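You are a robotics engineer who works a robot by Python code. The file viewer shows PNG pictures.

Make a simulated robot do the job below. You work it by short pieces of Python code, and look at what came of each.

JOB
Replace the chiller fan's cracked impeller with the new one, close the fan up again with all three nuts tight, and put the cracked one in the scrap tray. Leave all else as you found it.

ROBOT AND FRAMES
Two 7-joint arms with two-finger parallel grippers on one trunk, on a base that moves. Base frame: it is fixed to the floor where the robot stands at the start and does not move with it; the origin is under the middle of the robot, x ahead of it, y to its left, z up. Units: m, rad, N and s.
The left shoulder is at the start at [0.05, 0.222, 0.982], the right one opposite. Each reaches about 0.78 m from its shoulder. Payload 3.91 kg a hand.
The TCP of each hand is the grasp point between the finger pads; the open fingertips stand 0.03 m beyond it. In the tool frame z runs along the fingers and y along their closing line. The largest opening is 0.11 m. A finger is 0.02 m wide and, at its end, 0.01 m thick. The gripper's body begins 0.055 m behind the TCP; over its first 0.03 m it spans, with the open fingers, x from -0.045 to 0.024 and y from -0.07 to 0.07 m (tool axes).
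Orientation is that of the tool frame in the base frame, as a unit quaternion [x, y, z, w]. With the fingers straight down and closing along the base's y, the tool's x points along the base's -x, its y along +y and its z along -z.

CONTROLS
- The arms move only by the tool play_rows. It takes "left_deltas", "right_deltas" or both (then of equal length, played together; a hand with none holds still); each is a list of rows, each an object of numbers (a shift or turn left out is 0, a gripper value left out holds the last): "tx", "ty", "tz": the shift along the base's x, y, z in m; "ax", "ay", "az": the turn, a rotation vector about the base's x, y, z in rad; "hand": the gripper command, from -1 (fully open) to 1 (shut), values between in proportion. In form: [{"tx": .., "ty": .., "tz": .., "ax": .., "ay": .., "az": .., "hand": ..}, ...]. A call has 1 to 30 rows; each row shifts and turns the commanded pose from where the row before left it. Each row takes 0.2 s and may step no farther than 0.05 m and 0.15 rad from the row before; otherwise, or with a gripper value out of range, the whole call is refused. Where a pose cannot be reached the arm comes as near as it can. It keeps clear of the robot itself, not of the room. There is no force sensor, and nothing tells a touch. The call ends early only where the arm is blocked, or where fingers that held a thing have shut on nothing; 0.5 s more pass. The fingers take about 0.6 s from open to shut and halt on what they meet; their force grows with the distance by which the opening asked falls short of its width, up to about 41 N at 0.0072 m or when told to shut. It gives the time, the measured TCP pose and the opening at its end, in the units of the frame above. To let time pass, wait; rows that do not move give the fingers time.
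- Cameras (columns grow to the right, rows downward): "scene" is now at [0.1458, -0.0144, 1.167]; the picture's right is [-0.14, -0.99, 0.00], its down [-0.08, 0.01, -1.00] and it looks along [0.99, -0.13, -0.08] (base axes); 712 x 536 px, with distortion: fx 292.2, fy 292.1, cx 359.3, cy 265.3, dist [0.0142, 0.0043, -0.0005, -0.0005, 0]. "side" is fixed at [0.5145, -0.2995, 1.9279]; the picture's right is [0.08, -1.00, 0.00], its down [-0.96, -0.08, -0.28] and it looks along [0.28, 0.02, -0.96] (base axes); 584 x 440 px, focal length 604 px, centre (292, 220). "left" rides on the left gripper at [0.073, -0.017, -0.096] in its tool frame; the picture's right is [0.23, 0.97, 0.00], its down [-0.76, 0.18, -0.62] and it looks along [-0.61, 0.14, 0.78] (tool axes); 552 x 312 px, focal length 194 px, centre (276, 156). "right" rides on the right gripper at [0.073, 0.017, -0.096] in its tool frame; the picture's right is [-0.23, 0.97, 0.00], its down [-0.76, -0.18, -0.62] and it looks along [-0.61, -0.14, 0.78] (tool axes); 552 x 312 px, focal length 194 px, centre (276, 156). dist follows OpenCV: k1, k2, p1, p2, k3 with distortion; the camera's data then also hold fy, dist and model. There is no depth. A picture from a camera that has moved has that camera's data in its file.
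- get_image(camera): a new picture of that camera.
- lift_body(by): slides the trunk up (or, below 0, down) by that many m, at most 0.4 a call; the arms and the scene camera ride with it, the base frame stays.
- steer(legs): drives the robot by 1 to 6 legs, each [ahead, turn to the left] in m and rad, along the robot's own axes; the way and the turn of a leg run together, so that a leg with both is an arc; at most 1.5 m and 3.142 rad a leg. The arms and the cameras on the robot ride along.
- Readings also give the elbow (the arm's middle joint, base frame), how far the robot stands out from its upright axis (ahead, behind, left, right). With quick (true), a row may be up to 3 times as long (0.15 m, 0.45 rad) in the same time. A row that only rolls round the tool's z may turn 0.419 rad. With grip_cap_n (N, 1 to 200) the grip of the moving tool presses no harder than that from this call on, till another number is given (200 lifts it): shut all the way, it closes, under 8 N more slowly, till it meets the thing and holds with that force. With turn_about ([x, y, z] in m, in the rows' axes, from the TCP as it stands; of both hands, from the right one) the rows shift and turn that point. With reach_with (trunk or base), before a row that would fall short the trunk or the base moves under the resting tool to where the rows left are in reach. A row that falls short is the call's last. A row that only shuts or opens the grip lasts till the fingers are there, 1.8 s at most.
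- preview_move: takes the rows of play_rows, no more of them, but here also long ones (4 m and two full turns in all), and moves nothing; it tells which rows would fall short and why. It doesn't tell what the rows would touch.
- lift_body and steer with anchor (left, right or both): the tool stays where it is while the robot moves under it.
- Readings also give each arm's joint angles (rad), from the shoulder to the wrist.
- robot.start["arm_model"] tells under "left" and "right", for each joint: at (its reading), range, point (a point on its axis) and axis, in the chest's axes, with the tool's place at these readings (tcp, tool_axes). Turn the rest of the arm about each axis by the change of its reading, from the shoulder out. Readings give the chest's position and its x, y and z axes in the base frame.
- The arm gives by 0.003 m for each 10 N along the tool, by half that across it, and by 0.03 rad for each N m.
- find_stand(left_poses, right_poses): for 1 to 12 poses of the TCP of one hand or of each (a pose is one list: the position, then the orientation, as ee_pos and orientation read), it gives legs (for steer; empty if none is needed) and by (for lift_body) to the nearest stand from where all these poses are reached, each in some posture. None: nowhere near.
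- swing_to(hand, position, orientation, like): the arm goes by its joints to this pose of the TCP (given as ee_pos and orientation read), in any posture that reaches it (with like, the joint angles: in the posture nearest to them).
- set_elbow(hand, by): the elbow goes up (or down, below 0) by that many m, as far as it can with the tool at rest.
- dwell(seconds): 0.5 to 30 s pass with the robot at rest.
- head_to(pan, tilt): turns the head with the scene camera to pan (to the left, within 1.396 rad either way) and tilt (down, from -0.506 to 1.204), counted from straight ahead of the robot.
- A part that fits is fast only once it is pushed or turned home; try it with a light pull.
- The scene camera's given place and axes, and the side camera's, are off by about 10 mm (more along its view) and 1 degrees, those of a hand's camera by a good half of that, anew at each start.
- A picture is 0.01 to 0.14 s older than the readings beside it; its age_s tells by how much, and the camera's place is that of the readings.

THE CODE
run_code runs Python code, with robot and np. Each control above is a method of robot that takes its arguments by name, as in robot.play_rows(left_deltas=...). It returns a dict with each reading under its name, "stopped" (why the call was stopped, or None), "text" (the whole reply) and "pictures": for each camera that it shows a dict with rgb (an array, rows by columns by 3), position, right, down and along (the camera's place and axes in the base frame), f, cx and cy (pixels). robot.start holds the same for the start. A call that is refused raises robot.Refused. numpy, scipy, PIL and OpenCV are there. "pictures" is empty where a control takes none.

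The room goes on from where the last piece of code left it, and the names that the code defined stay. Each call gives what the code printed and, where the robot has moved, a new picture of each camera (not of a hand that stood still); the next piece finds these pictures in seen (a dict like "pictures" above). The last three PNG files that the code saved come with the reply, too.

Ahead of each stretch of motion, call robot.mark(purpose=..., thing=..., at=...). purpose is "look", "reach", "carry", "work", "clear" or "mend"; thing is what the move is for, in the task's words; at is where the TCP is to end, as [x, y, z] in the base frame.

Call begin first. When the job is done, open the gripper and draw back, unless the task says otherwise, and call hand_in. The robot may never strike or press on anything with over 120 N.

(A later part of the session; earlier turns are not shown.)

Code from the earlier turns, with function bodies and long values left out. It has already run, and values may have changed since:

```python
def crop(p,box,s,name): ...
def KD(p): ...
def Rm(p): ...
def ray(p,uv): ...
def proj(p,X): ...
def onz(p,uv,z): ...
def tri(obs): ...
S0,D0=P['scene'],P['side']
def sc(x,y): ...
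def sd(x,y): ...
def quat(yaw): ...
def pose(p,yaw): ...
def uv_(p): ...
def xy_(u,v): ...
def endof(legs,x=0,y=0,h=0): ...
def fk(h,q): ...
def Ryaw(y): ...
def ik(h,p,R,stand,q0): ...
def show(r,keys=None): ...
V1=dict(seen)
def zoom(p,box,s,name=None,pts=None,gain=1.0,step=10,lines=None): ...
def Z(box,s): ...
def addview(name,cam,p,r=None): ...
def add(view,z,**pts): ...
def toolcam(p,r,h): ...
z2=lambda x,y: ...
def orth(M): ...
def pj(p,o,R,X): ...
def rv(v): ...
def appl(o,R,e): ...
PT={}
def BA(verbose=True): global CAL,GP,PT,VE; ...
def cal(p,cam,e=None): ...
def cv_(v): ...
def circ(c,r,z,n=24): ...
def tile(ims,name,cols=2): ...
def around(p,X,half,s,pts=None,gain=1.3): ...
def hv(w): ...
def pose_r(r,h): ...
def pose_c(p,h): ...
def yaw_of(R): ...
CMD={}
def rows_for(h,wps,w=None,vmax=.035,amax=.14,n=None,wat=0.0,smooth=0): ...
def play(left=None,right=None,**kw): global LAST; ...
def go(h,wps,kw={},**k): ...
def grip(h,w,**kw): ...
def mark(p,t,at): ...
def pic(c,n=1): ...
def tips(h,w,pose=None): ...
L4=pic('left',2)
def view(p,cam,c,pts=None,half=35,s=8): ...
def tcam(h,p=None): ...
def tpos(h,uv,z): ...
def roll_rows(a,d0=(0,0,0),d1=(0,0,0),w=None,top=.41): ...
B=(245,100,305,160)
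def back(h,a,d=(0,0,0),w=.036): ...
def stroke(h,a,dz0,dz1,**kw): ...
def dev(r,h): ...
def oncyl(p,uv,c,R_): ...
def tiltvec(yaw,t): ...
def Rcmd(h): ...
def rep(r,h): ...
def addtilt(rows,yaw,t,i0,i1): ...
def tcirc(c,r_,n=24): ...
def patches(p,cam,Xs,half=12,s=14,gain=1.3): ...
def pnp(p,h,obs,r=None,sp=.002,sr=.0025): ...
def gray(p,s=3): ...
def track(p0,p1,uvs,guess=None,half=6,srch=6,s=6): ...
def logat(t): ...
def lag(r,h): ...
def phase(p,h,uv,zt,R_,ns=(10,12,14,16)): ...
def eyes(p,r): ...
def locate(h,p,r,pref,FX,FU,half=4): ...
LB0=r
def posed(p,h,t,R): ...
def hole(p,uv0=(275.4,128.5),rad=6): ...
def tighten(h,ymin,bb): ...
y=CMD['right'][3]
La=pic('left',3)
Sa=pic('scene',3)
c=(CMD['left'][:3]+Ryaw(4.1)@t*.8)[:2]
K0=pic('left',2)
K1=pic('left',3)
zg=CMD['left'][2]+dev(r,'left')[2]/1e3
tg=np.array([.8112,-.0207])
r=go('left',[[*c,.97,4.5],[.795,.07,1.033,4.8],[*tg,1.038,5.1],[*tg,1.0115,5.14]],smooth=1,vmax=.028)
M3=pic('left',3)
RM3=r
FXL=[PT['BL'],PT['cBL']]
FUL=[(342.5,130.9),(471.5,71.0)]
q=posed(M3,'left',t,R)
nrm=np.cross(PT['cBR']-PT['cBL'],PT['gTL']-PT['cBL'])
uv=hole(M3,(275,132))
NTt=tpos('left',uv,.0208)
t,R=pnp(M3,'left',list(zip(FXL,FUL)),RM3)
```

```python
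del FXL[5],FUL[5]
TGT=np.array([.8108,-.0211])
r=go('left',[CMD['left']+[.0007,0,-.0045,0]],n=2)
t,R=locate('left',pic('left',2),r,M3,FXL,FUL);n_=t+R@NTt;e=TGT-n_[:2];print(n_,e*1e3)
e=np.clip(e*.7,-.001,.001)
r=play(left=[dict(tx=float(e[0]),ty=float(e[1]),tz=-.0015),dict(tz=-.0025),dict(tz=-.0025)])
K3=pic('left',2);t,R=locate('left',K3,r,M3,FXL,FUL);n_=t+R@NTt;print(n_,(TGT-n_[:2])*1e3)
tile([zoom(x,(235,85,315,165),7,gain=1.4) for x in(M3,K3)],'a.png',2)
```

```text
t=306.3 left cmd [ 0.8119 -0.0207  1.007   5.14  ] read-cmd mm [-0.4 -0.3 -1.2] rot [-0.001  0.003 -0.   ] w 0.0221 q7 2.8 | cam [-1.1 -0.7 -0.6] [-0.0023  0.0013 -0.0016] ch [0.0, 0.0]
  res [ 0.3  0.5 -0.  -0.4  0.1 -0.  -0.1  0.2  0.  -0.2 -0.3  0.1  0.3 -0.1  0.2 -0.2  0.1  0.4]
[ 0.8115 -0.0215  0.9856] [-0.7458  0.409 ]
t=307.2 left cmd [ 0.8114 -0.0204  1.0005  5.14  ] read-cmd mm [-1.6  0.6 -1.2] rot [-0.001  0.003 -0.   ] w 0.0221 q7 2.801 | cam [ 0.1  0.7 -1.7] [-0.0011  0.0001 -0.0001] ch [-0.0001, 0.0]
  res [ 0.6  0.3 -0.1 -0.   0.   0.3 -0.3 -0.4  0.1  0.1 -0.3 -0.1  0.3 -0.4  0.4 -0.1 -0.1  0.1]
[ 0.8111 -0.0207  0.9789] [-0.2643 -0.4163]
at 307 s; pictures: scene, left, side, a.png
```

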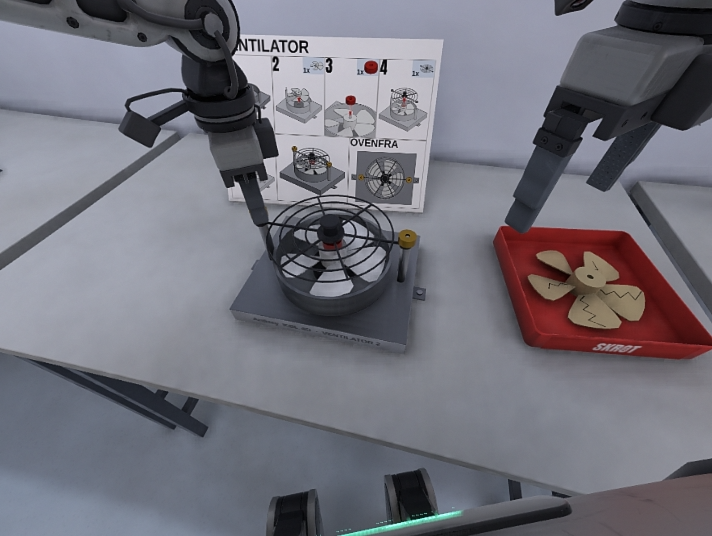

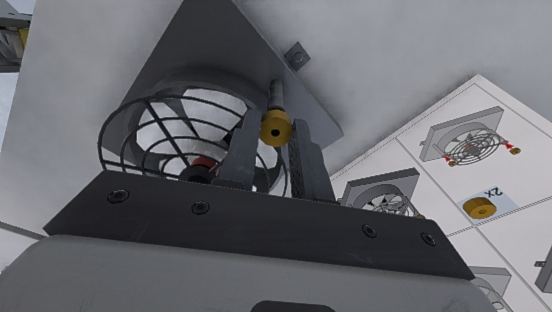

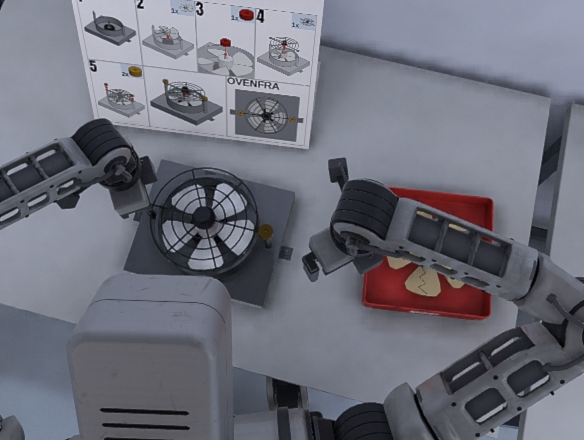

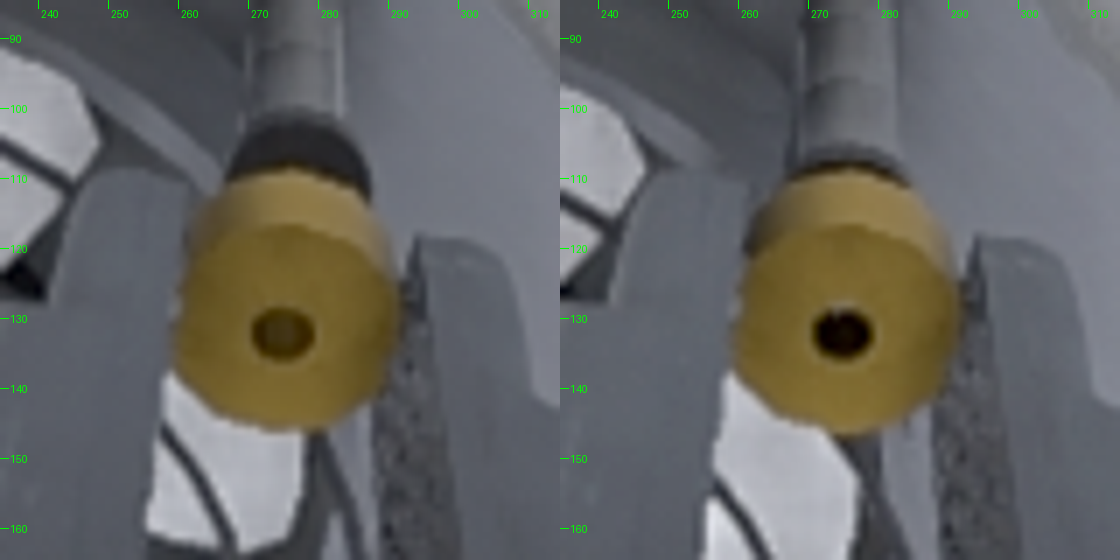

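```python
A=11*np.pi/6
r=go('left',[[.8110,-.0208,.9962,5.14]],n=2)
K3=pic('left',2);t,R=locate('left',K3,r,M3,FXL,FUL);print(t+R@NTt)
mark('work','left brass guard nut',CMD['left'])
r=play(left=roll_rows(-A,(0,0,-.0005),(0,0,-.0003)));ims=[zoom(K3,B,7,gain=1.5),zoom(pic('left'),B,7,gain=1.5)]
for i,z in enumerate([.9966,.9957,.9948]):
    r=back('left',A,(0,0,z-CMD['left'][2]),w=.036);p=pic('left');ims.append(zoom(p,B,7,gain=1.5))
    o=tpos('left',hole(p,(275,133)),.020);print('  off',o*1e3);assert np.abs(o[:2]).max()<.003
    r=stroke('left',-A,-.0006,-.0004);ims.append(zoom(pic('left'),B,7,gain=1.5))
    if lag(r,'left')>.01: print('resists');break
tile(ims,'a.png',4)
```

```text
t=307.8 left cmd [ 0.811  -0.0208  0.9962  5.14  ] read-cmd mm [-1.5  0.6  1.2] rot [-0.001  0.003 -0.   ] w 0.0221 q7 2.805 | cam [ 0.4 -0.4  2.2] [-0.0026 -0.0008 -0.0012] ch [-0.0004, -0.0001]
  res [ 0.4  0.1 -0.3  0.2 -0.2  0.  -0.1 -0.1  0.2 -0.3 -0.  -0.   0.1  0.1  0.  -0.3 -0.   0.2]
[ 0.8104 -0.0206  0.9771]
t=311.4 left cmd [ 0.811  -0.0208  0.9954 -0.6196] read-cmd mm [-1.3  0.   1.8] rot [-0.005 -0.003  0.002] w 0.0221 q7 -2.85 | cam [0.4 0.3 1.3] [-0.0052 -0.0044  0.0011] ch [-0.0004, 0.0002]
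t=315.5 left cmd [ 0.811  -0.0208  0.9966  5.14  ] read-cmd mm [-1.5 -1.1 -0.9] rot [ 0.002 -0.001  0.003] w 0.0363 q7 2.815 | cam [-0.8 -2.3 -1.2] [-0.0011 -0.0019  0.0028] ch [0.0, 0.0]
  off [ 1.1641  1.0631 20.    ]
t=319.8 left cmd [ 0.811  -0.0208  0.9956 -0.6196] read-cmd mm [-0.9 -0.9  0.1] rot [-0.004 -0.005 -0.004] w 0.0234 q7 -2.85 | cam [ 0.2  1.3 -0.1] [-0.0008 -0.0061 -0.002 ] ch [0.0004, 0.0]
t=323.8 left cmd [ 0.811  -0.0208  0.9957  5.14  ] read-cmd mm [-0.4  0.3 -0.8] rot [-0.001 -0.002  0.003] w 0.0365 q7 2.817 | cam [-0.5 -0.9 -0.7] [-0.0017 -0.0026  0.0001] ch [0.0001, 0.0001]
  off [ 0.2127 -0.0482 20.    ]
t=327.8 left cmd [ 0.811  -0.0208  0.9947 -0.6196] read-cmd mm [-0.1 -0.3  0.7] rot [-0.001 -0.004  0.002] w 0.0236 q7 -2.847 | cam [-0.3  0.2  0.4] [-0.0019 -0.0062 -0.001 ] ch [-0.0001, 0.0003]
t=331.9 left cmd [ 0.811  -0.0208  0.9948  5.14  ] read-cmd mm [0.7 0.5 0. ] rot [-0.    -0.004  0.003] w 0.0355 q7 2.824 | cam [ 0.3 -0.  -0.9] [-0.0003 -0.0047  0.0005] ch [0.0, 0.0]
  off [ 1.0515 -0.4624 20.    ]
t=335.9 left cmd [ 0.811  -0.0208  0.9938 -0.6196] read-cmd mm [-0.1  0.2 -0.6] rot [-0.004 -0.005 -0.002] w 0.0221 q7 -2.848 | cam [ 1.   0.1 -0.5] [-0.0019 -0.0082 -0.0039] ch [0.0001, 0.0]
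at 336 s; pictures: scene, left, side, a.png
```

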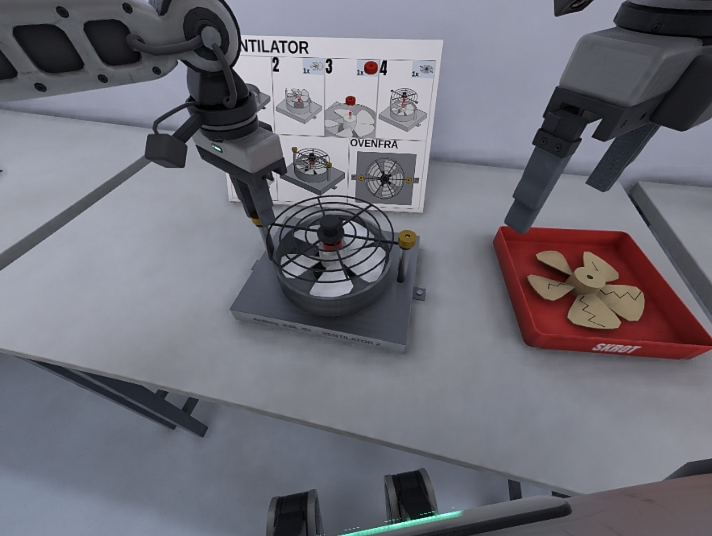

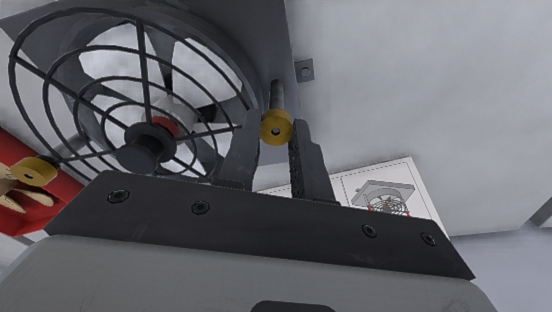

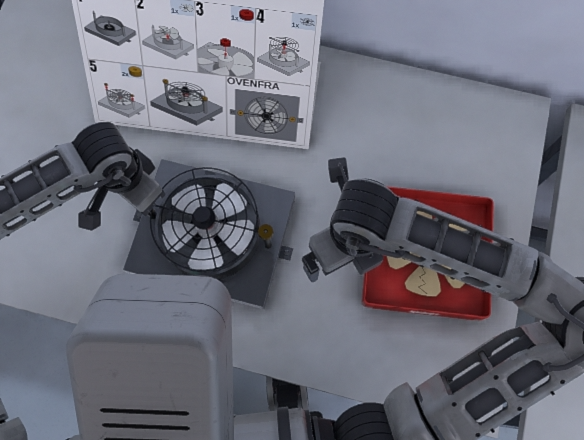

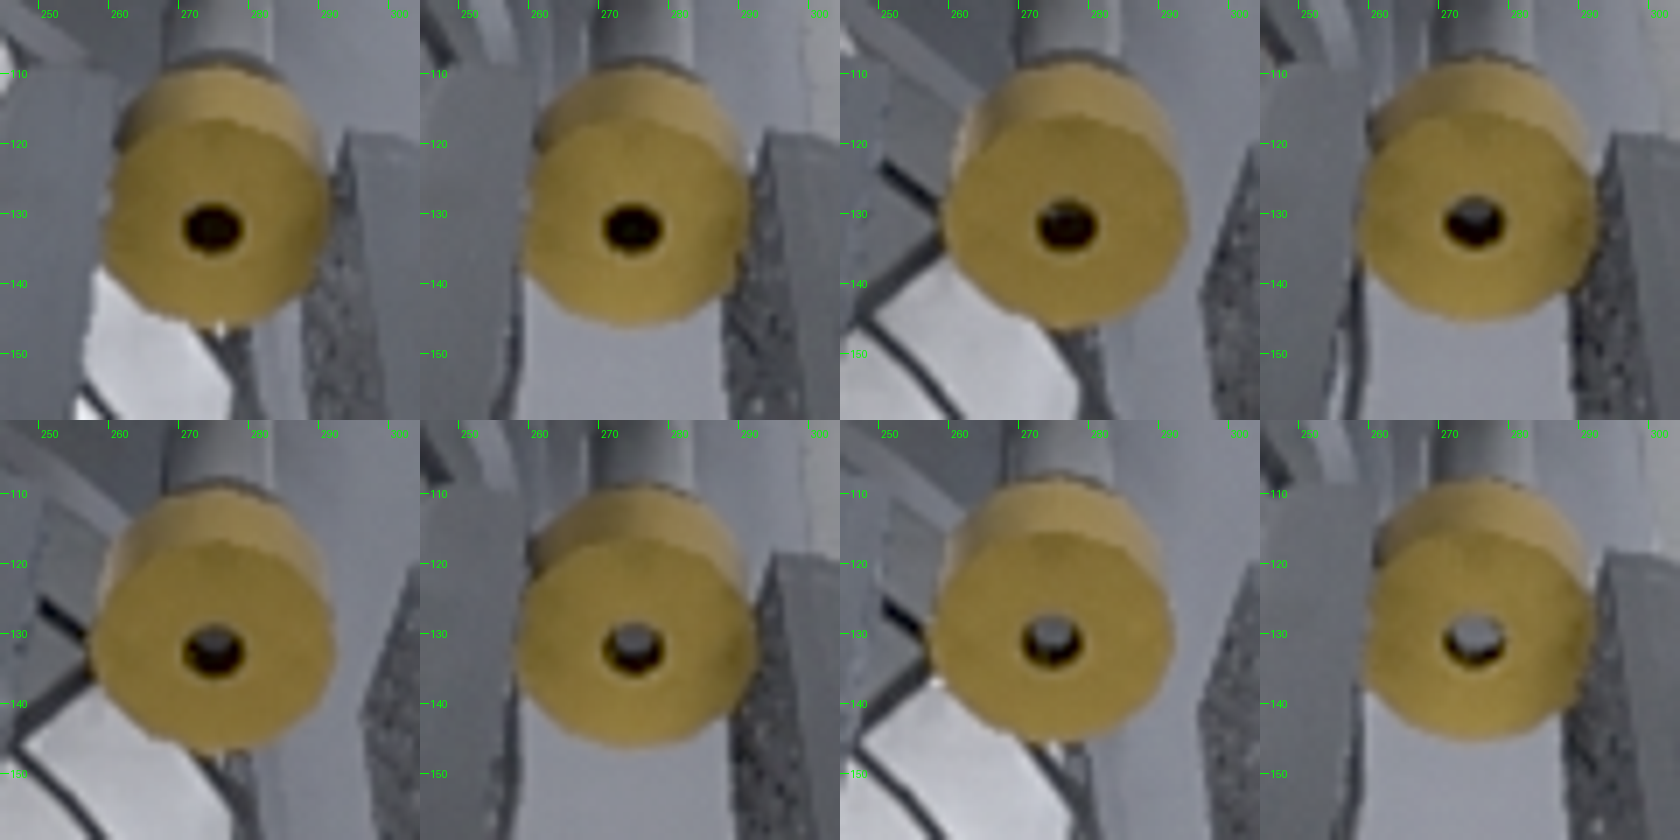

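```python
r=back('left',4.6,(0,0,.9936-CMD['left'][2]),w=.036)
r=play(left=[dict(hand=1.0),dict(az=-.14)]+[dict(az=-.28)]*6+[dict(az=-.15)]*4);ims=[zoom(pic('left'),B,7,gain=1.5)]
w0=r['left_width'];lmax=lag(r,'left');print('  lag',lmax)
for i in range(9):
    r=play(left=[dict(az=-.11)]*2);ims.append(zoom(pic('left'),B,7,gain=1.5));l=lag(r,'left');lmax=max(l,lmax);print('  lag',l)
    slip=abs(r['left_width']-w0)>.0003;w0=r['left_width']
    if (slip and lmax>.017) or l>.03: break
tile(ims[-7:]+[zoom(L4,B,7,gain=1.5)],'a.png',4)
```

```text
t=339.3 left cmd [ 0.811  -0.0208  0.9936  3.9804] read-cmd mm [-0.3  0.3 -0.6] rot [-0.004 -0.002 -0.001] w 0.0363 q7 1.698 | cam [-0.1 -0.3  1. ] [-0.0054 -0.0013 -0.0001] ch [0.0, 0.0]
t=342.5 left cmd [ 0.811  -0.0208  0.9936  1.5604] read-cmd mm [-1.8  0.  -0.3] rot [ 0.007 -0.001  0.01 ] w 0.022 q7 -0.665 | cam [-0.3 -0.2 -0.2] [ 0.0067 -0.002   0.0101] ch [-0.0001, 0.0003]
  lag 0.01024003569304693
t=343.3 left cmd [ 0.811  -0.0208  0.9936  1.3404] read-cmd mm [-1.8  0.1 -0.3] rot [ 0.003 -0.     0.012] w 0.022 q7 -0.883 | cam [-0.4 -0.  -0.2] [ 0.0053 -0.002   0.0138] ch [-0.0002, 0.0003]
  lag 0.013015162676455048
t=344.0 left cmd [ 0.811  -0.0208  0.9936  1.1204] read-cmd mm [-2.  -0.4  0.3] rot [0.004 0.    0.008] w 0.0233 q7 -1.103 | cam [-1.6 -0.7  0. ] [0.0043 0.0001 0.0103] ch [-0.0003, 0.0002]
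  lag 0.009384933512336085
t=344.7 left cmd [ 0.811  -0.0208  0.9936  0.9004] read-cmd mm [-2.1  0.   0.5] rot [0.006 0.005 0.006] w 0.0239 q7 -1.328 | cam [-1.7 -0.8 -0.5] [0.0062 0.0073 0.0051] ch [-0.0004, 0.0003]
  lag 0.005688436330274143
t=345.5 left cmd [ 0.811  -0.0208  0.9936  0.6804] read-cmd mm [-3.   1.1 -0.5] rot [ 0.006  0.006 -0.003] w 0.0226 q7 -1.553 | cam [-2.5  0.8  0.3] [ 0.0073  0.0056 -0.001 ] ch [-0.0007, 0.0004]
  lag -0.0021700614396558543
t=346.4 left cmd [ 0.811  -0.0208  0.9936  0.4604] read-cmd mm [-2.   0.   0.4] rot [ 0.004 -0.001  0.018] w 0.0225 q7 -1.751 | cam [-1.  -0.4  0.6] [ 0.0047 -0.0021  0.0154] ch [-0.0003, 0.0003]
  lag 0.016638990540211524
t=347.1 left cmd [ 0.811  -0.0208  0.9936  0.2404] read-cmd mm [-1.7  0.2  0.4] rot [ 0.004 -0.002  0.006] w 0.0239 q7 -1.979 | cam [0.7 0.8 0.4] [ 0.0039 -0.002   0.0071] ch [-0.0002, 0.0003]
  lag 0.006718598358114473
t=347.8 left cmd [ 0.811  -0.0208  0.9936  0.0204] read-cmd mm [0.3 0.8 0.2] rot [0.006 0.    0.004] w 0.0238 q7 -2.206 | cam [-0.2  1.1 -0.3] [ 0.0042 -0.0006 -0.0003] ch [0.0, 0.0003]
  lag 0.0016551629295463847
t=348.5 left cmd [ 0.811  -0.0208  0.9936 -0.1996] read-cmd mm [0.5 0.7 0.2] rot [ 0.004 -0.    -0.001] w 0.0222 q7 -2.431 | cam [0.3 0.4 0.4] [ 0.0028 -0.0039 -0.001 ] ch [0.0, 0.0004]
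  lag -0.0008846355566257147
t=349.2 left cmd [ 0.811  -0.0208  0.9936 -0.4196] read-cmd mm [0.4 0.5 0.2] rot [ 0.003 -0.005  0.017] w 0.0232 q7 -2.627 | cam [ 0.  -0.5  0.8] [ 0.0041 -0.0056  0.0185] ch [-0.0001, 0.0004]
  lag 0.01770266466607471
at 349 s; pictures: scene, left, side, a.png
```

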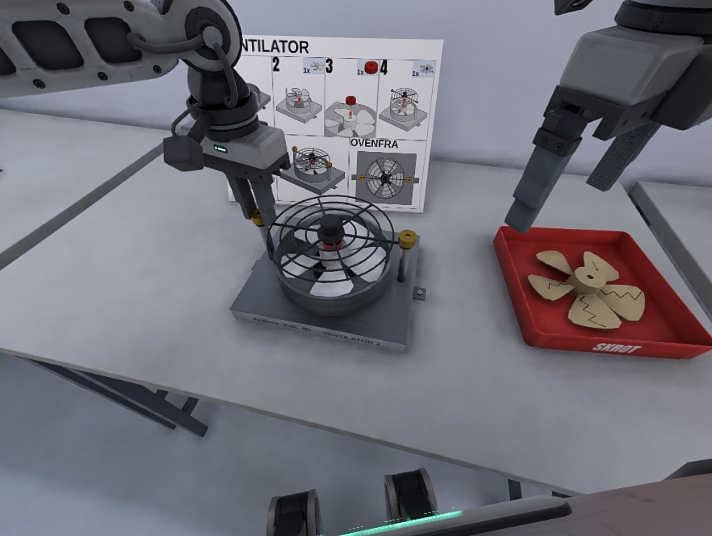

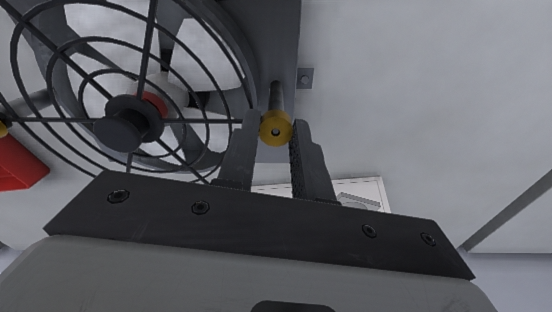

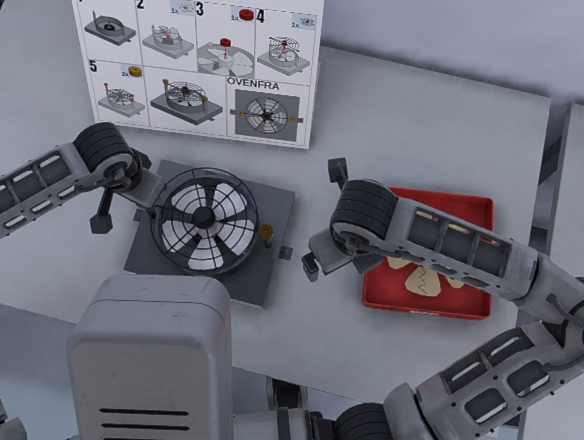

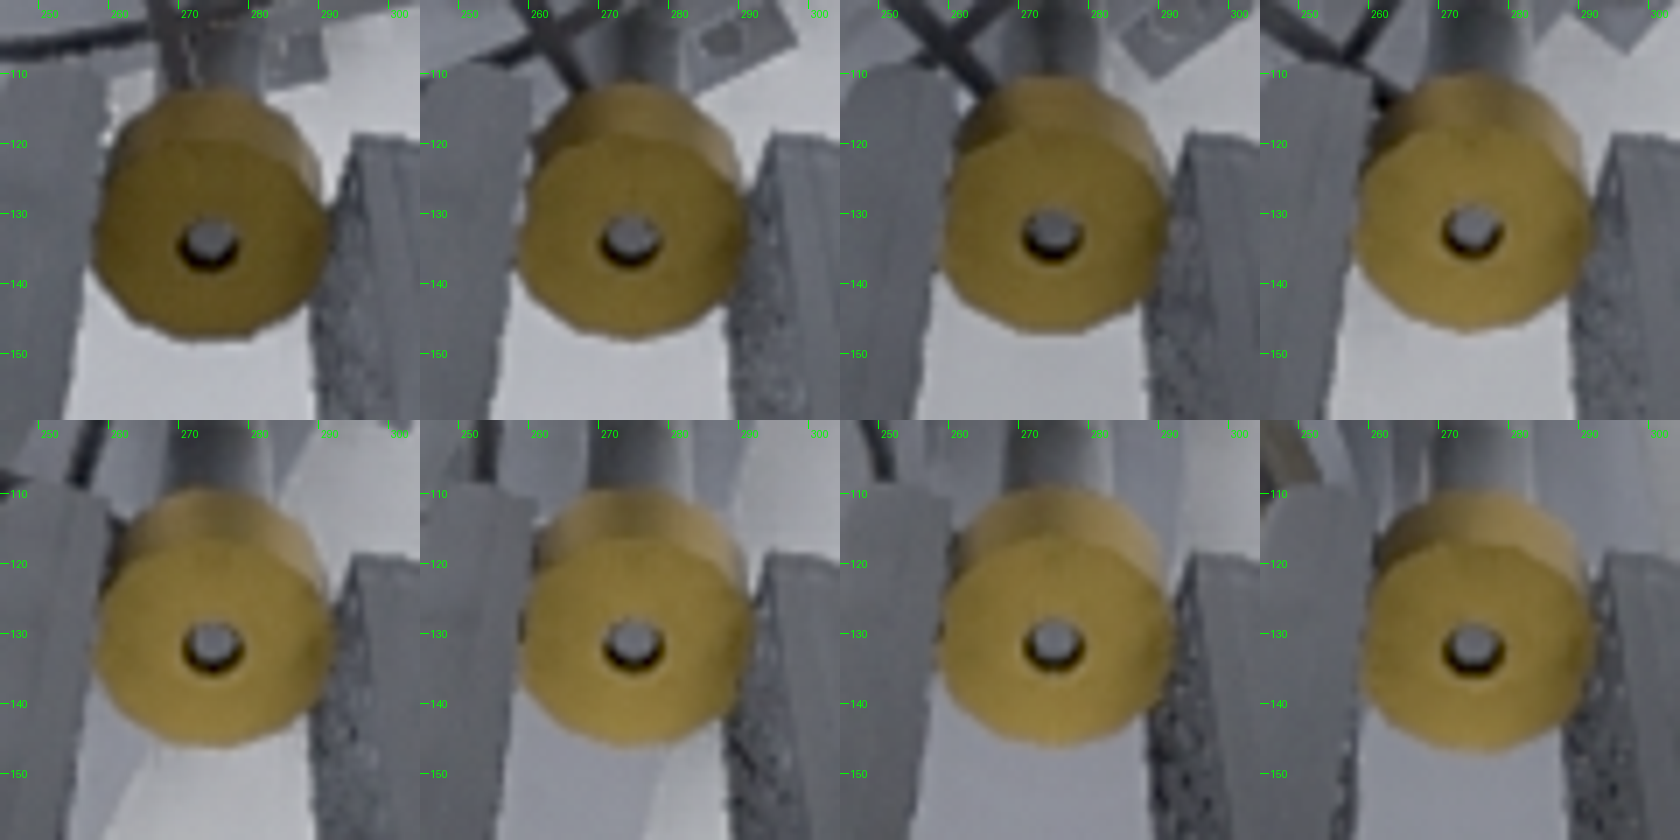

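```python
c=CMD['left'][:2].copy();y=CMD['left'][3]
mark('clear','left brass guard nut',[.74,.10,1.10])
r=play(left=[dict(hand=hv(.044))]+rows_for('left',[[*c,1.045,y],[.74,.10,1.10,y+.45]],smooth=1,vmax=.03,w=.11,wat=.5))
print(r['text'])
Sa=pic('scene',4);Da=pic('side',4)
tile([zoom(x,(240,190,430,300),6,gain=1.4) for x in(V1['scene'],Sa)],'a.png',1)
tile([zoom(x,(60,0,584,340),2,step=50) for x in(D0,Da)],'b.png',1)
print(np.array(track(V1['scene'],Sa,[(258.5,213.2),(407,235.2),(229.3,308.3),(405.2,344.5)],half=9))-[(258.5,213.2),(407,235.2),(229.3,308.3),(405.2,344.5)])
U=[(374,186),(490,317),(95,122),(309,149)];print(np.array(track(D0,Da,U))-U)
```

```text
t=351.7 left cmd [0.74   0.1    1.1    0.0304] read-cmd mm [-0.9  1.6  0. ] rot [-0.002 -0.006 -0.   ] w 0.11 q7 -2.354 | cam [-0.6  0.4  0.9] [-0.0039 -0.0082  0.0009] ch [0.0, 0.0]
time: 351.7
left_ee_pos: [0.7391, 0.1016, 1.1]
left_orientation: [-0.015, 1.0, -0.001, 0.003]
left_width: 0.11
left_joint angles: [1.953, 0.852, -1.574, 1.773, -1.264, 1.789, -2.354]
left_elbow: [0.5206, 0.2772, 1.2209]
right_ee_pos: [0.7198, -0.3625, 1.0991]
right_orientation: [0.958, 0.287, -0.001, 0.001]
right_width: 0.1099
right_joint angles: [2.262, 1.105, -1.78, 2.201, -1.08, 1.724, 0.719]
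right_elbow: [0.6255, -0.6322, 1.2353]
left joints allow a turn about the tool's z of: [0.698, -5.585]
trunk travel left (down, up): [-0.384, 0.099]
robot x, y, heading: [0.3648, -0.1954, 0.201]
stands out: [0.47, 0.293, 0.495, 0.542]
chest position: [0.3665, -0.1943, 1.1412]
chest axes: [[0.9803, 0.1974, 0.0], [-0.1974, 0.9803, 0.0], [0.0, 0.0, 1.0]]
head pan, tilt: [-0.152, 0.852]
[[0.1667 0.    ]
 [0.1667 0.1667]
 [0.1667 0.1667]
 [0.     0.    ]]
  weak 0 0.601980984210968
[[-6.     -4.6667]
 [ 0.      0.    ]
 [ 0.      0.    ]
 [ 0.      0.    ]]
at 352 s; pictures: scene, left, side, a.png, b.png
```

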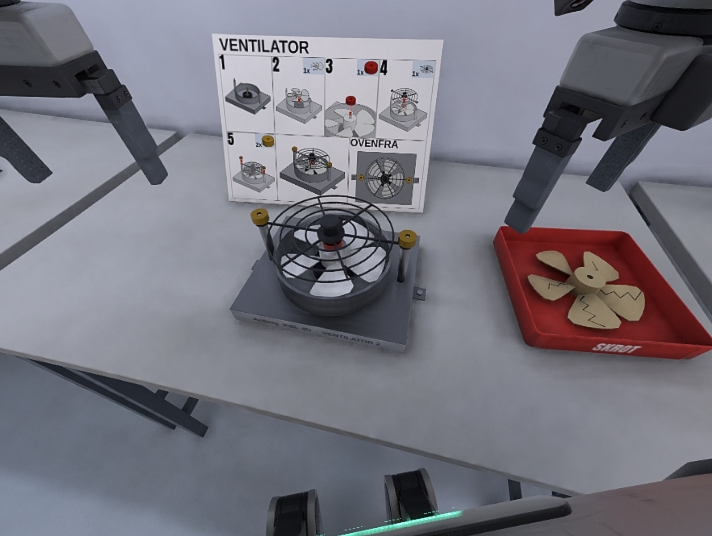

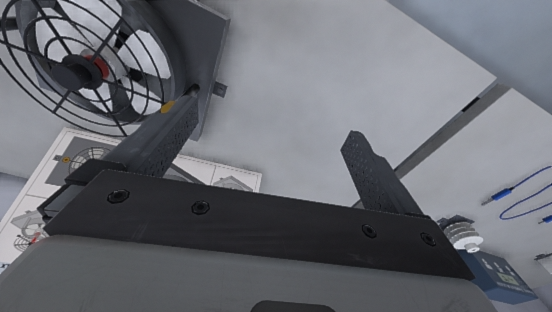

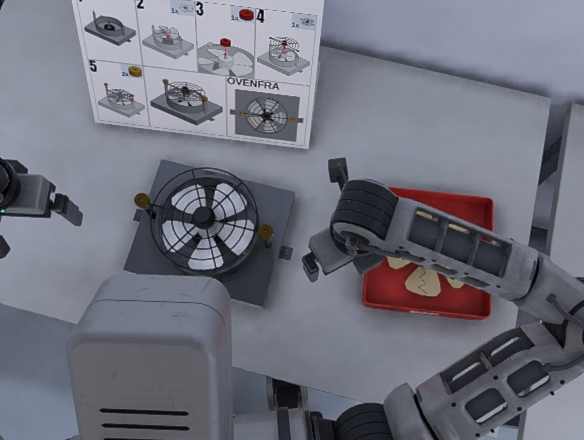

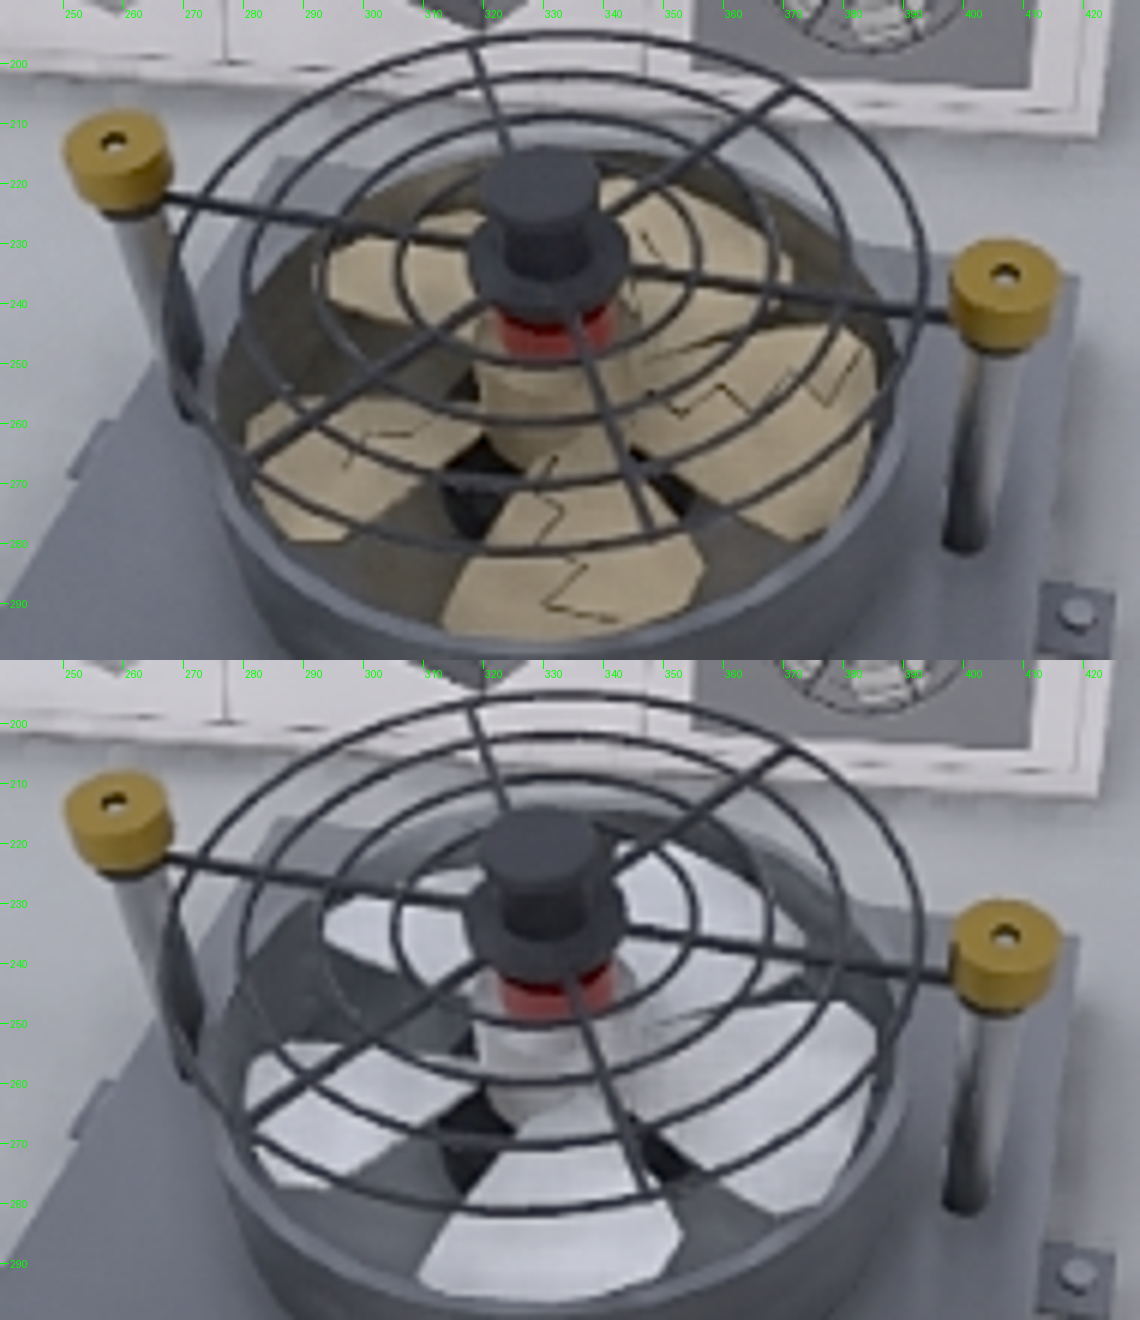

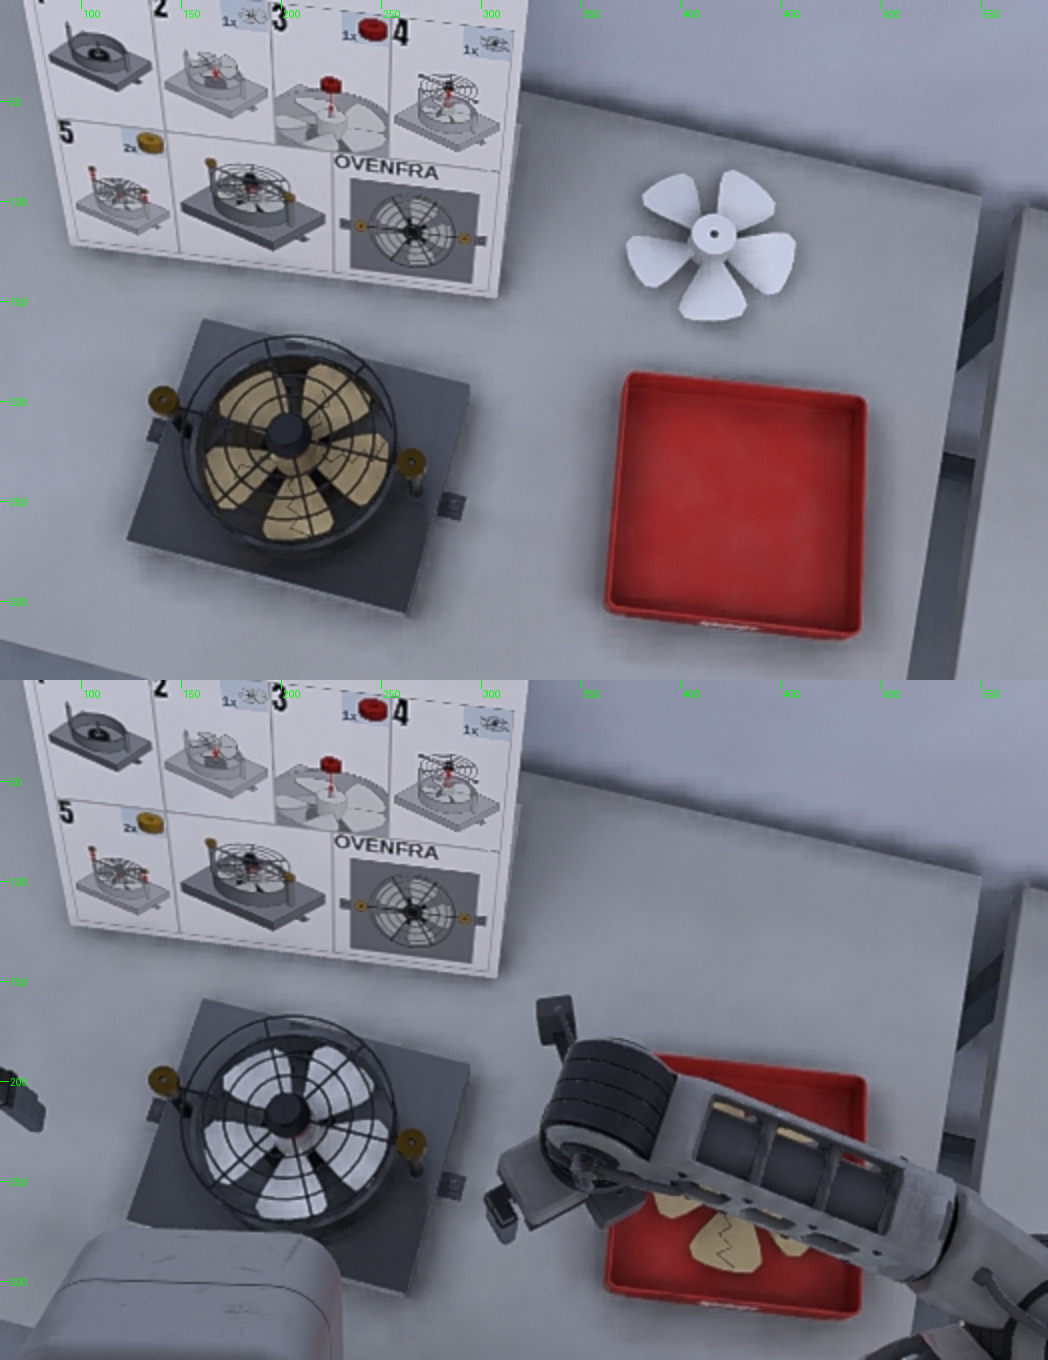

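Request:
hand_in()

```text
Handed in.
```

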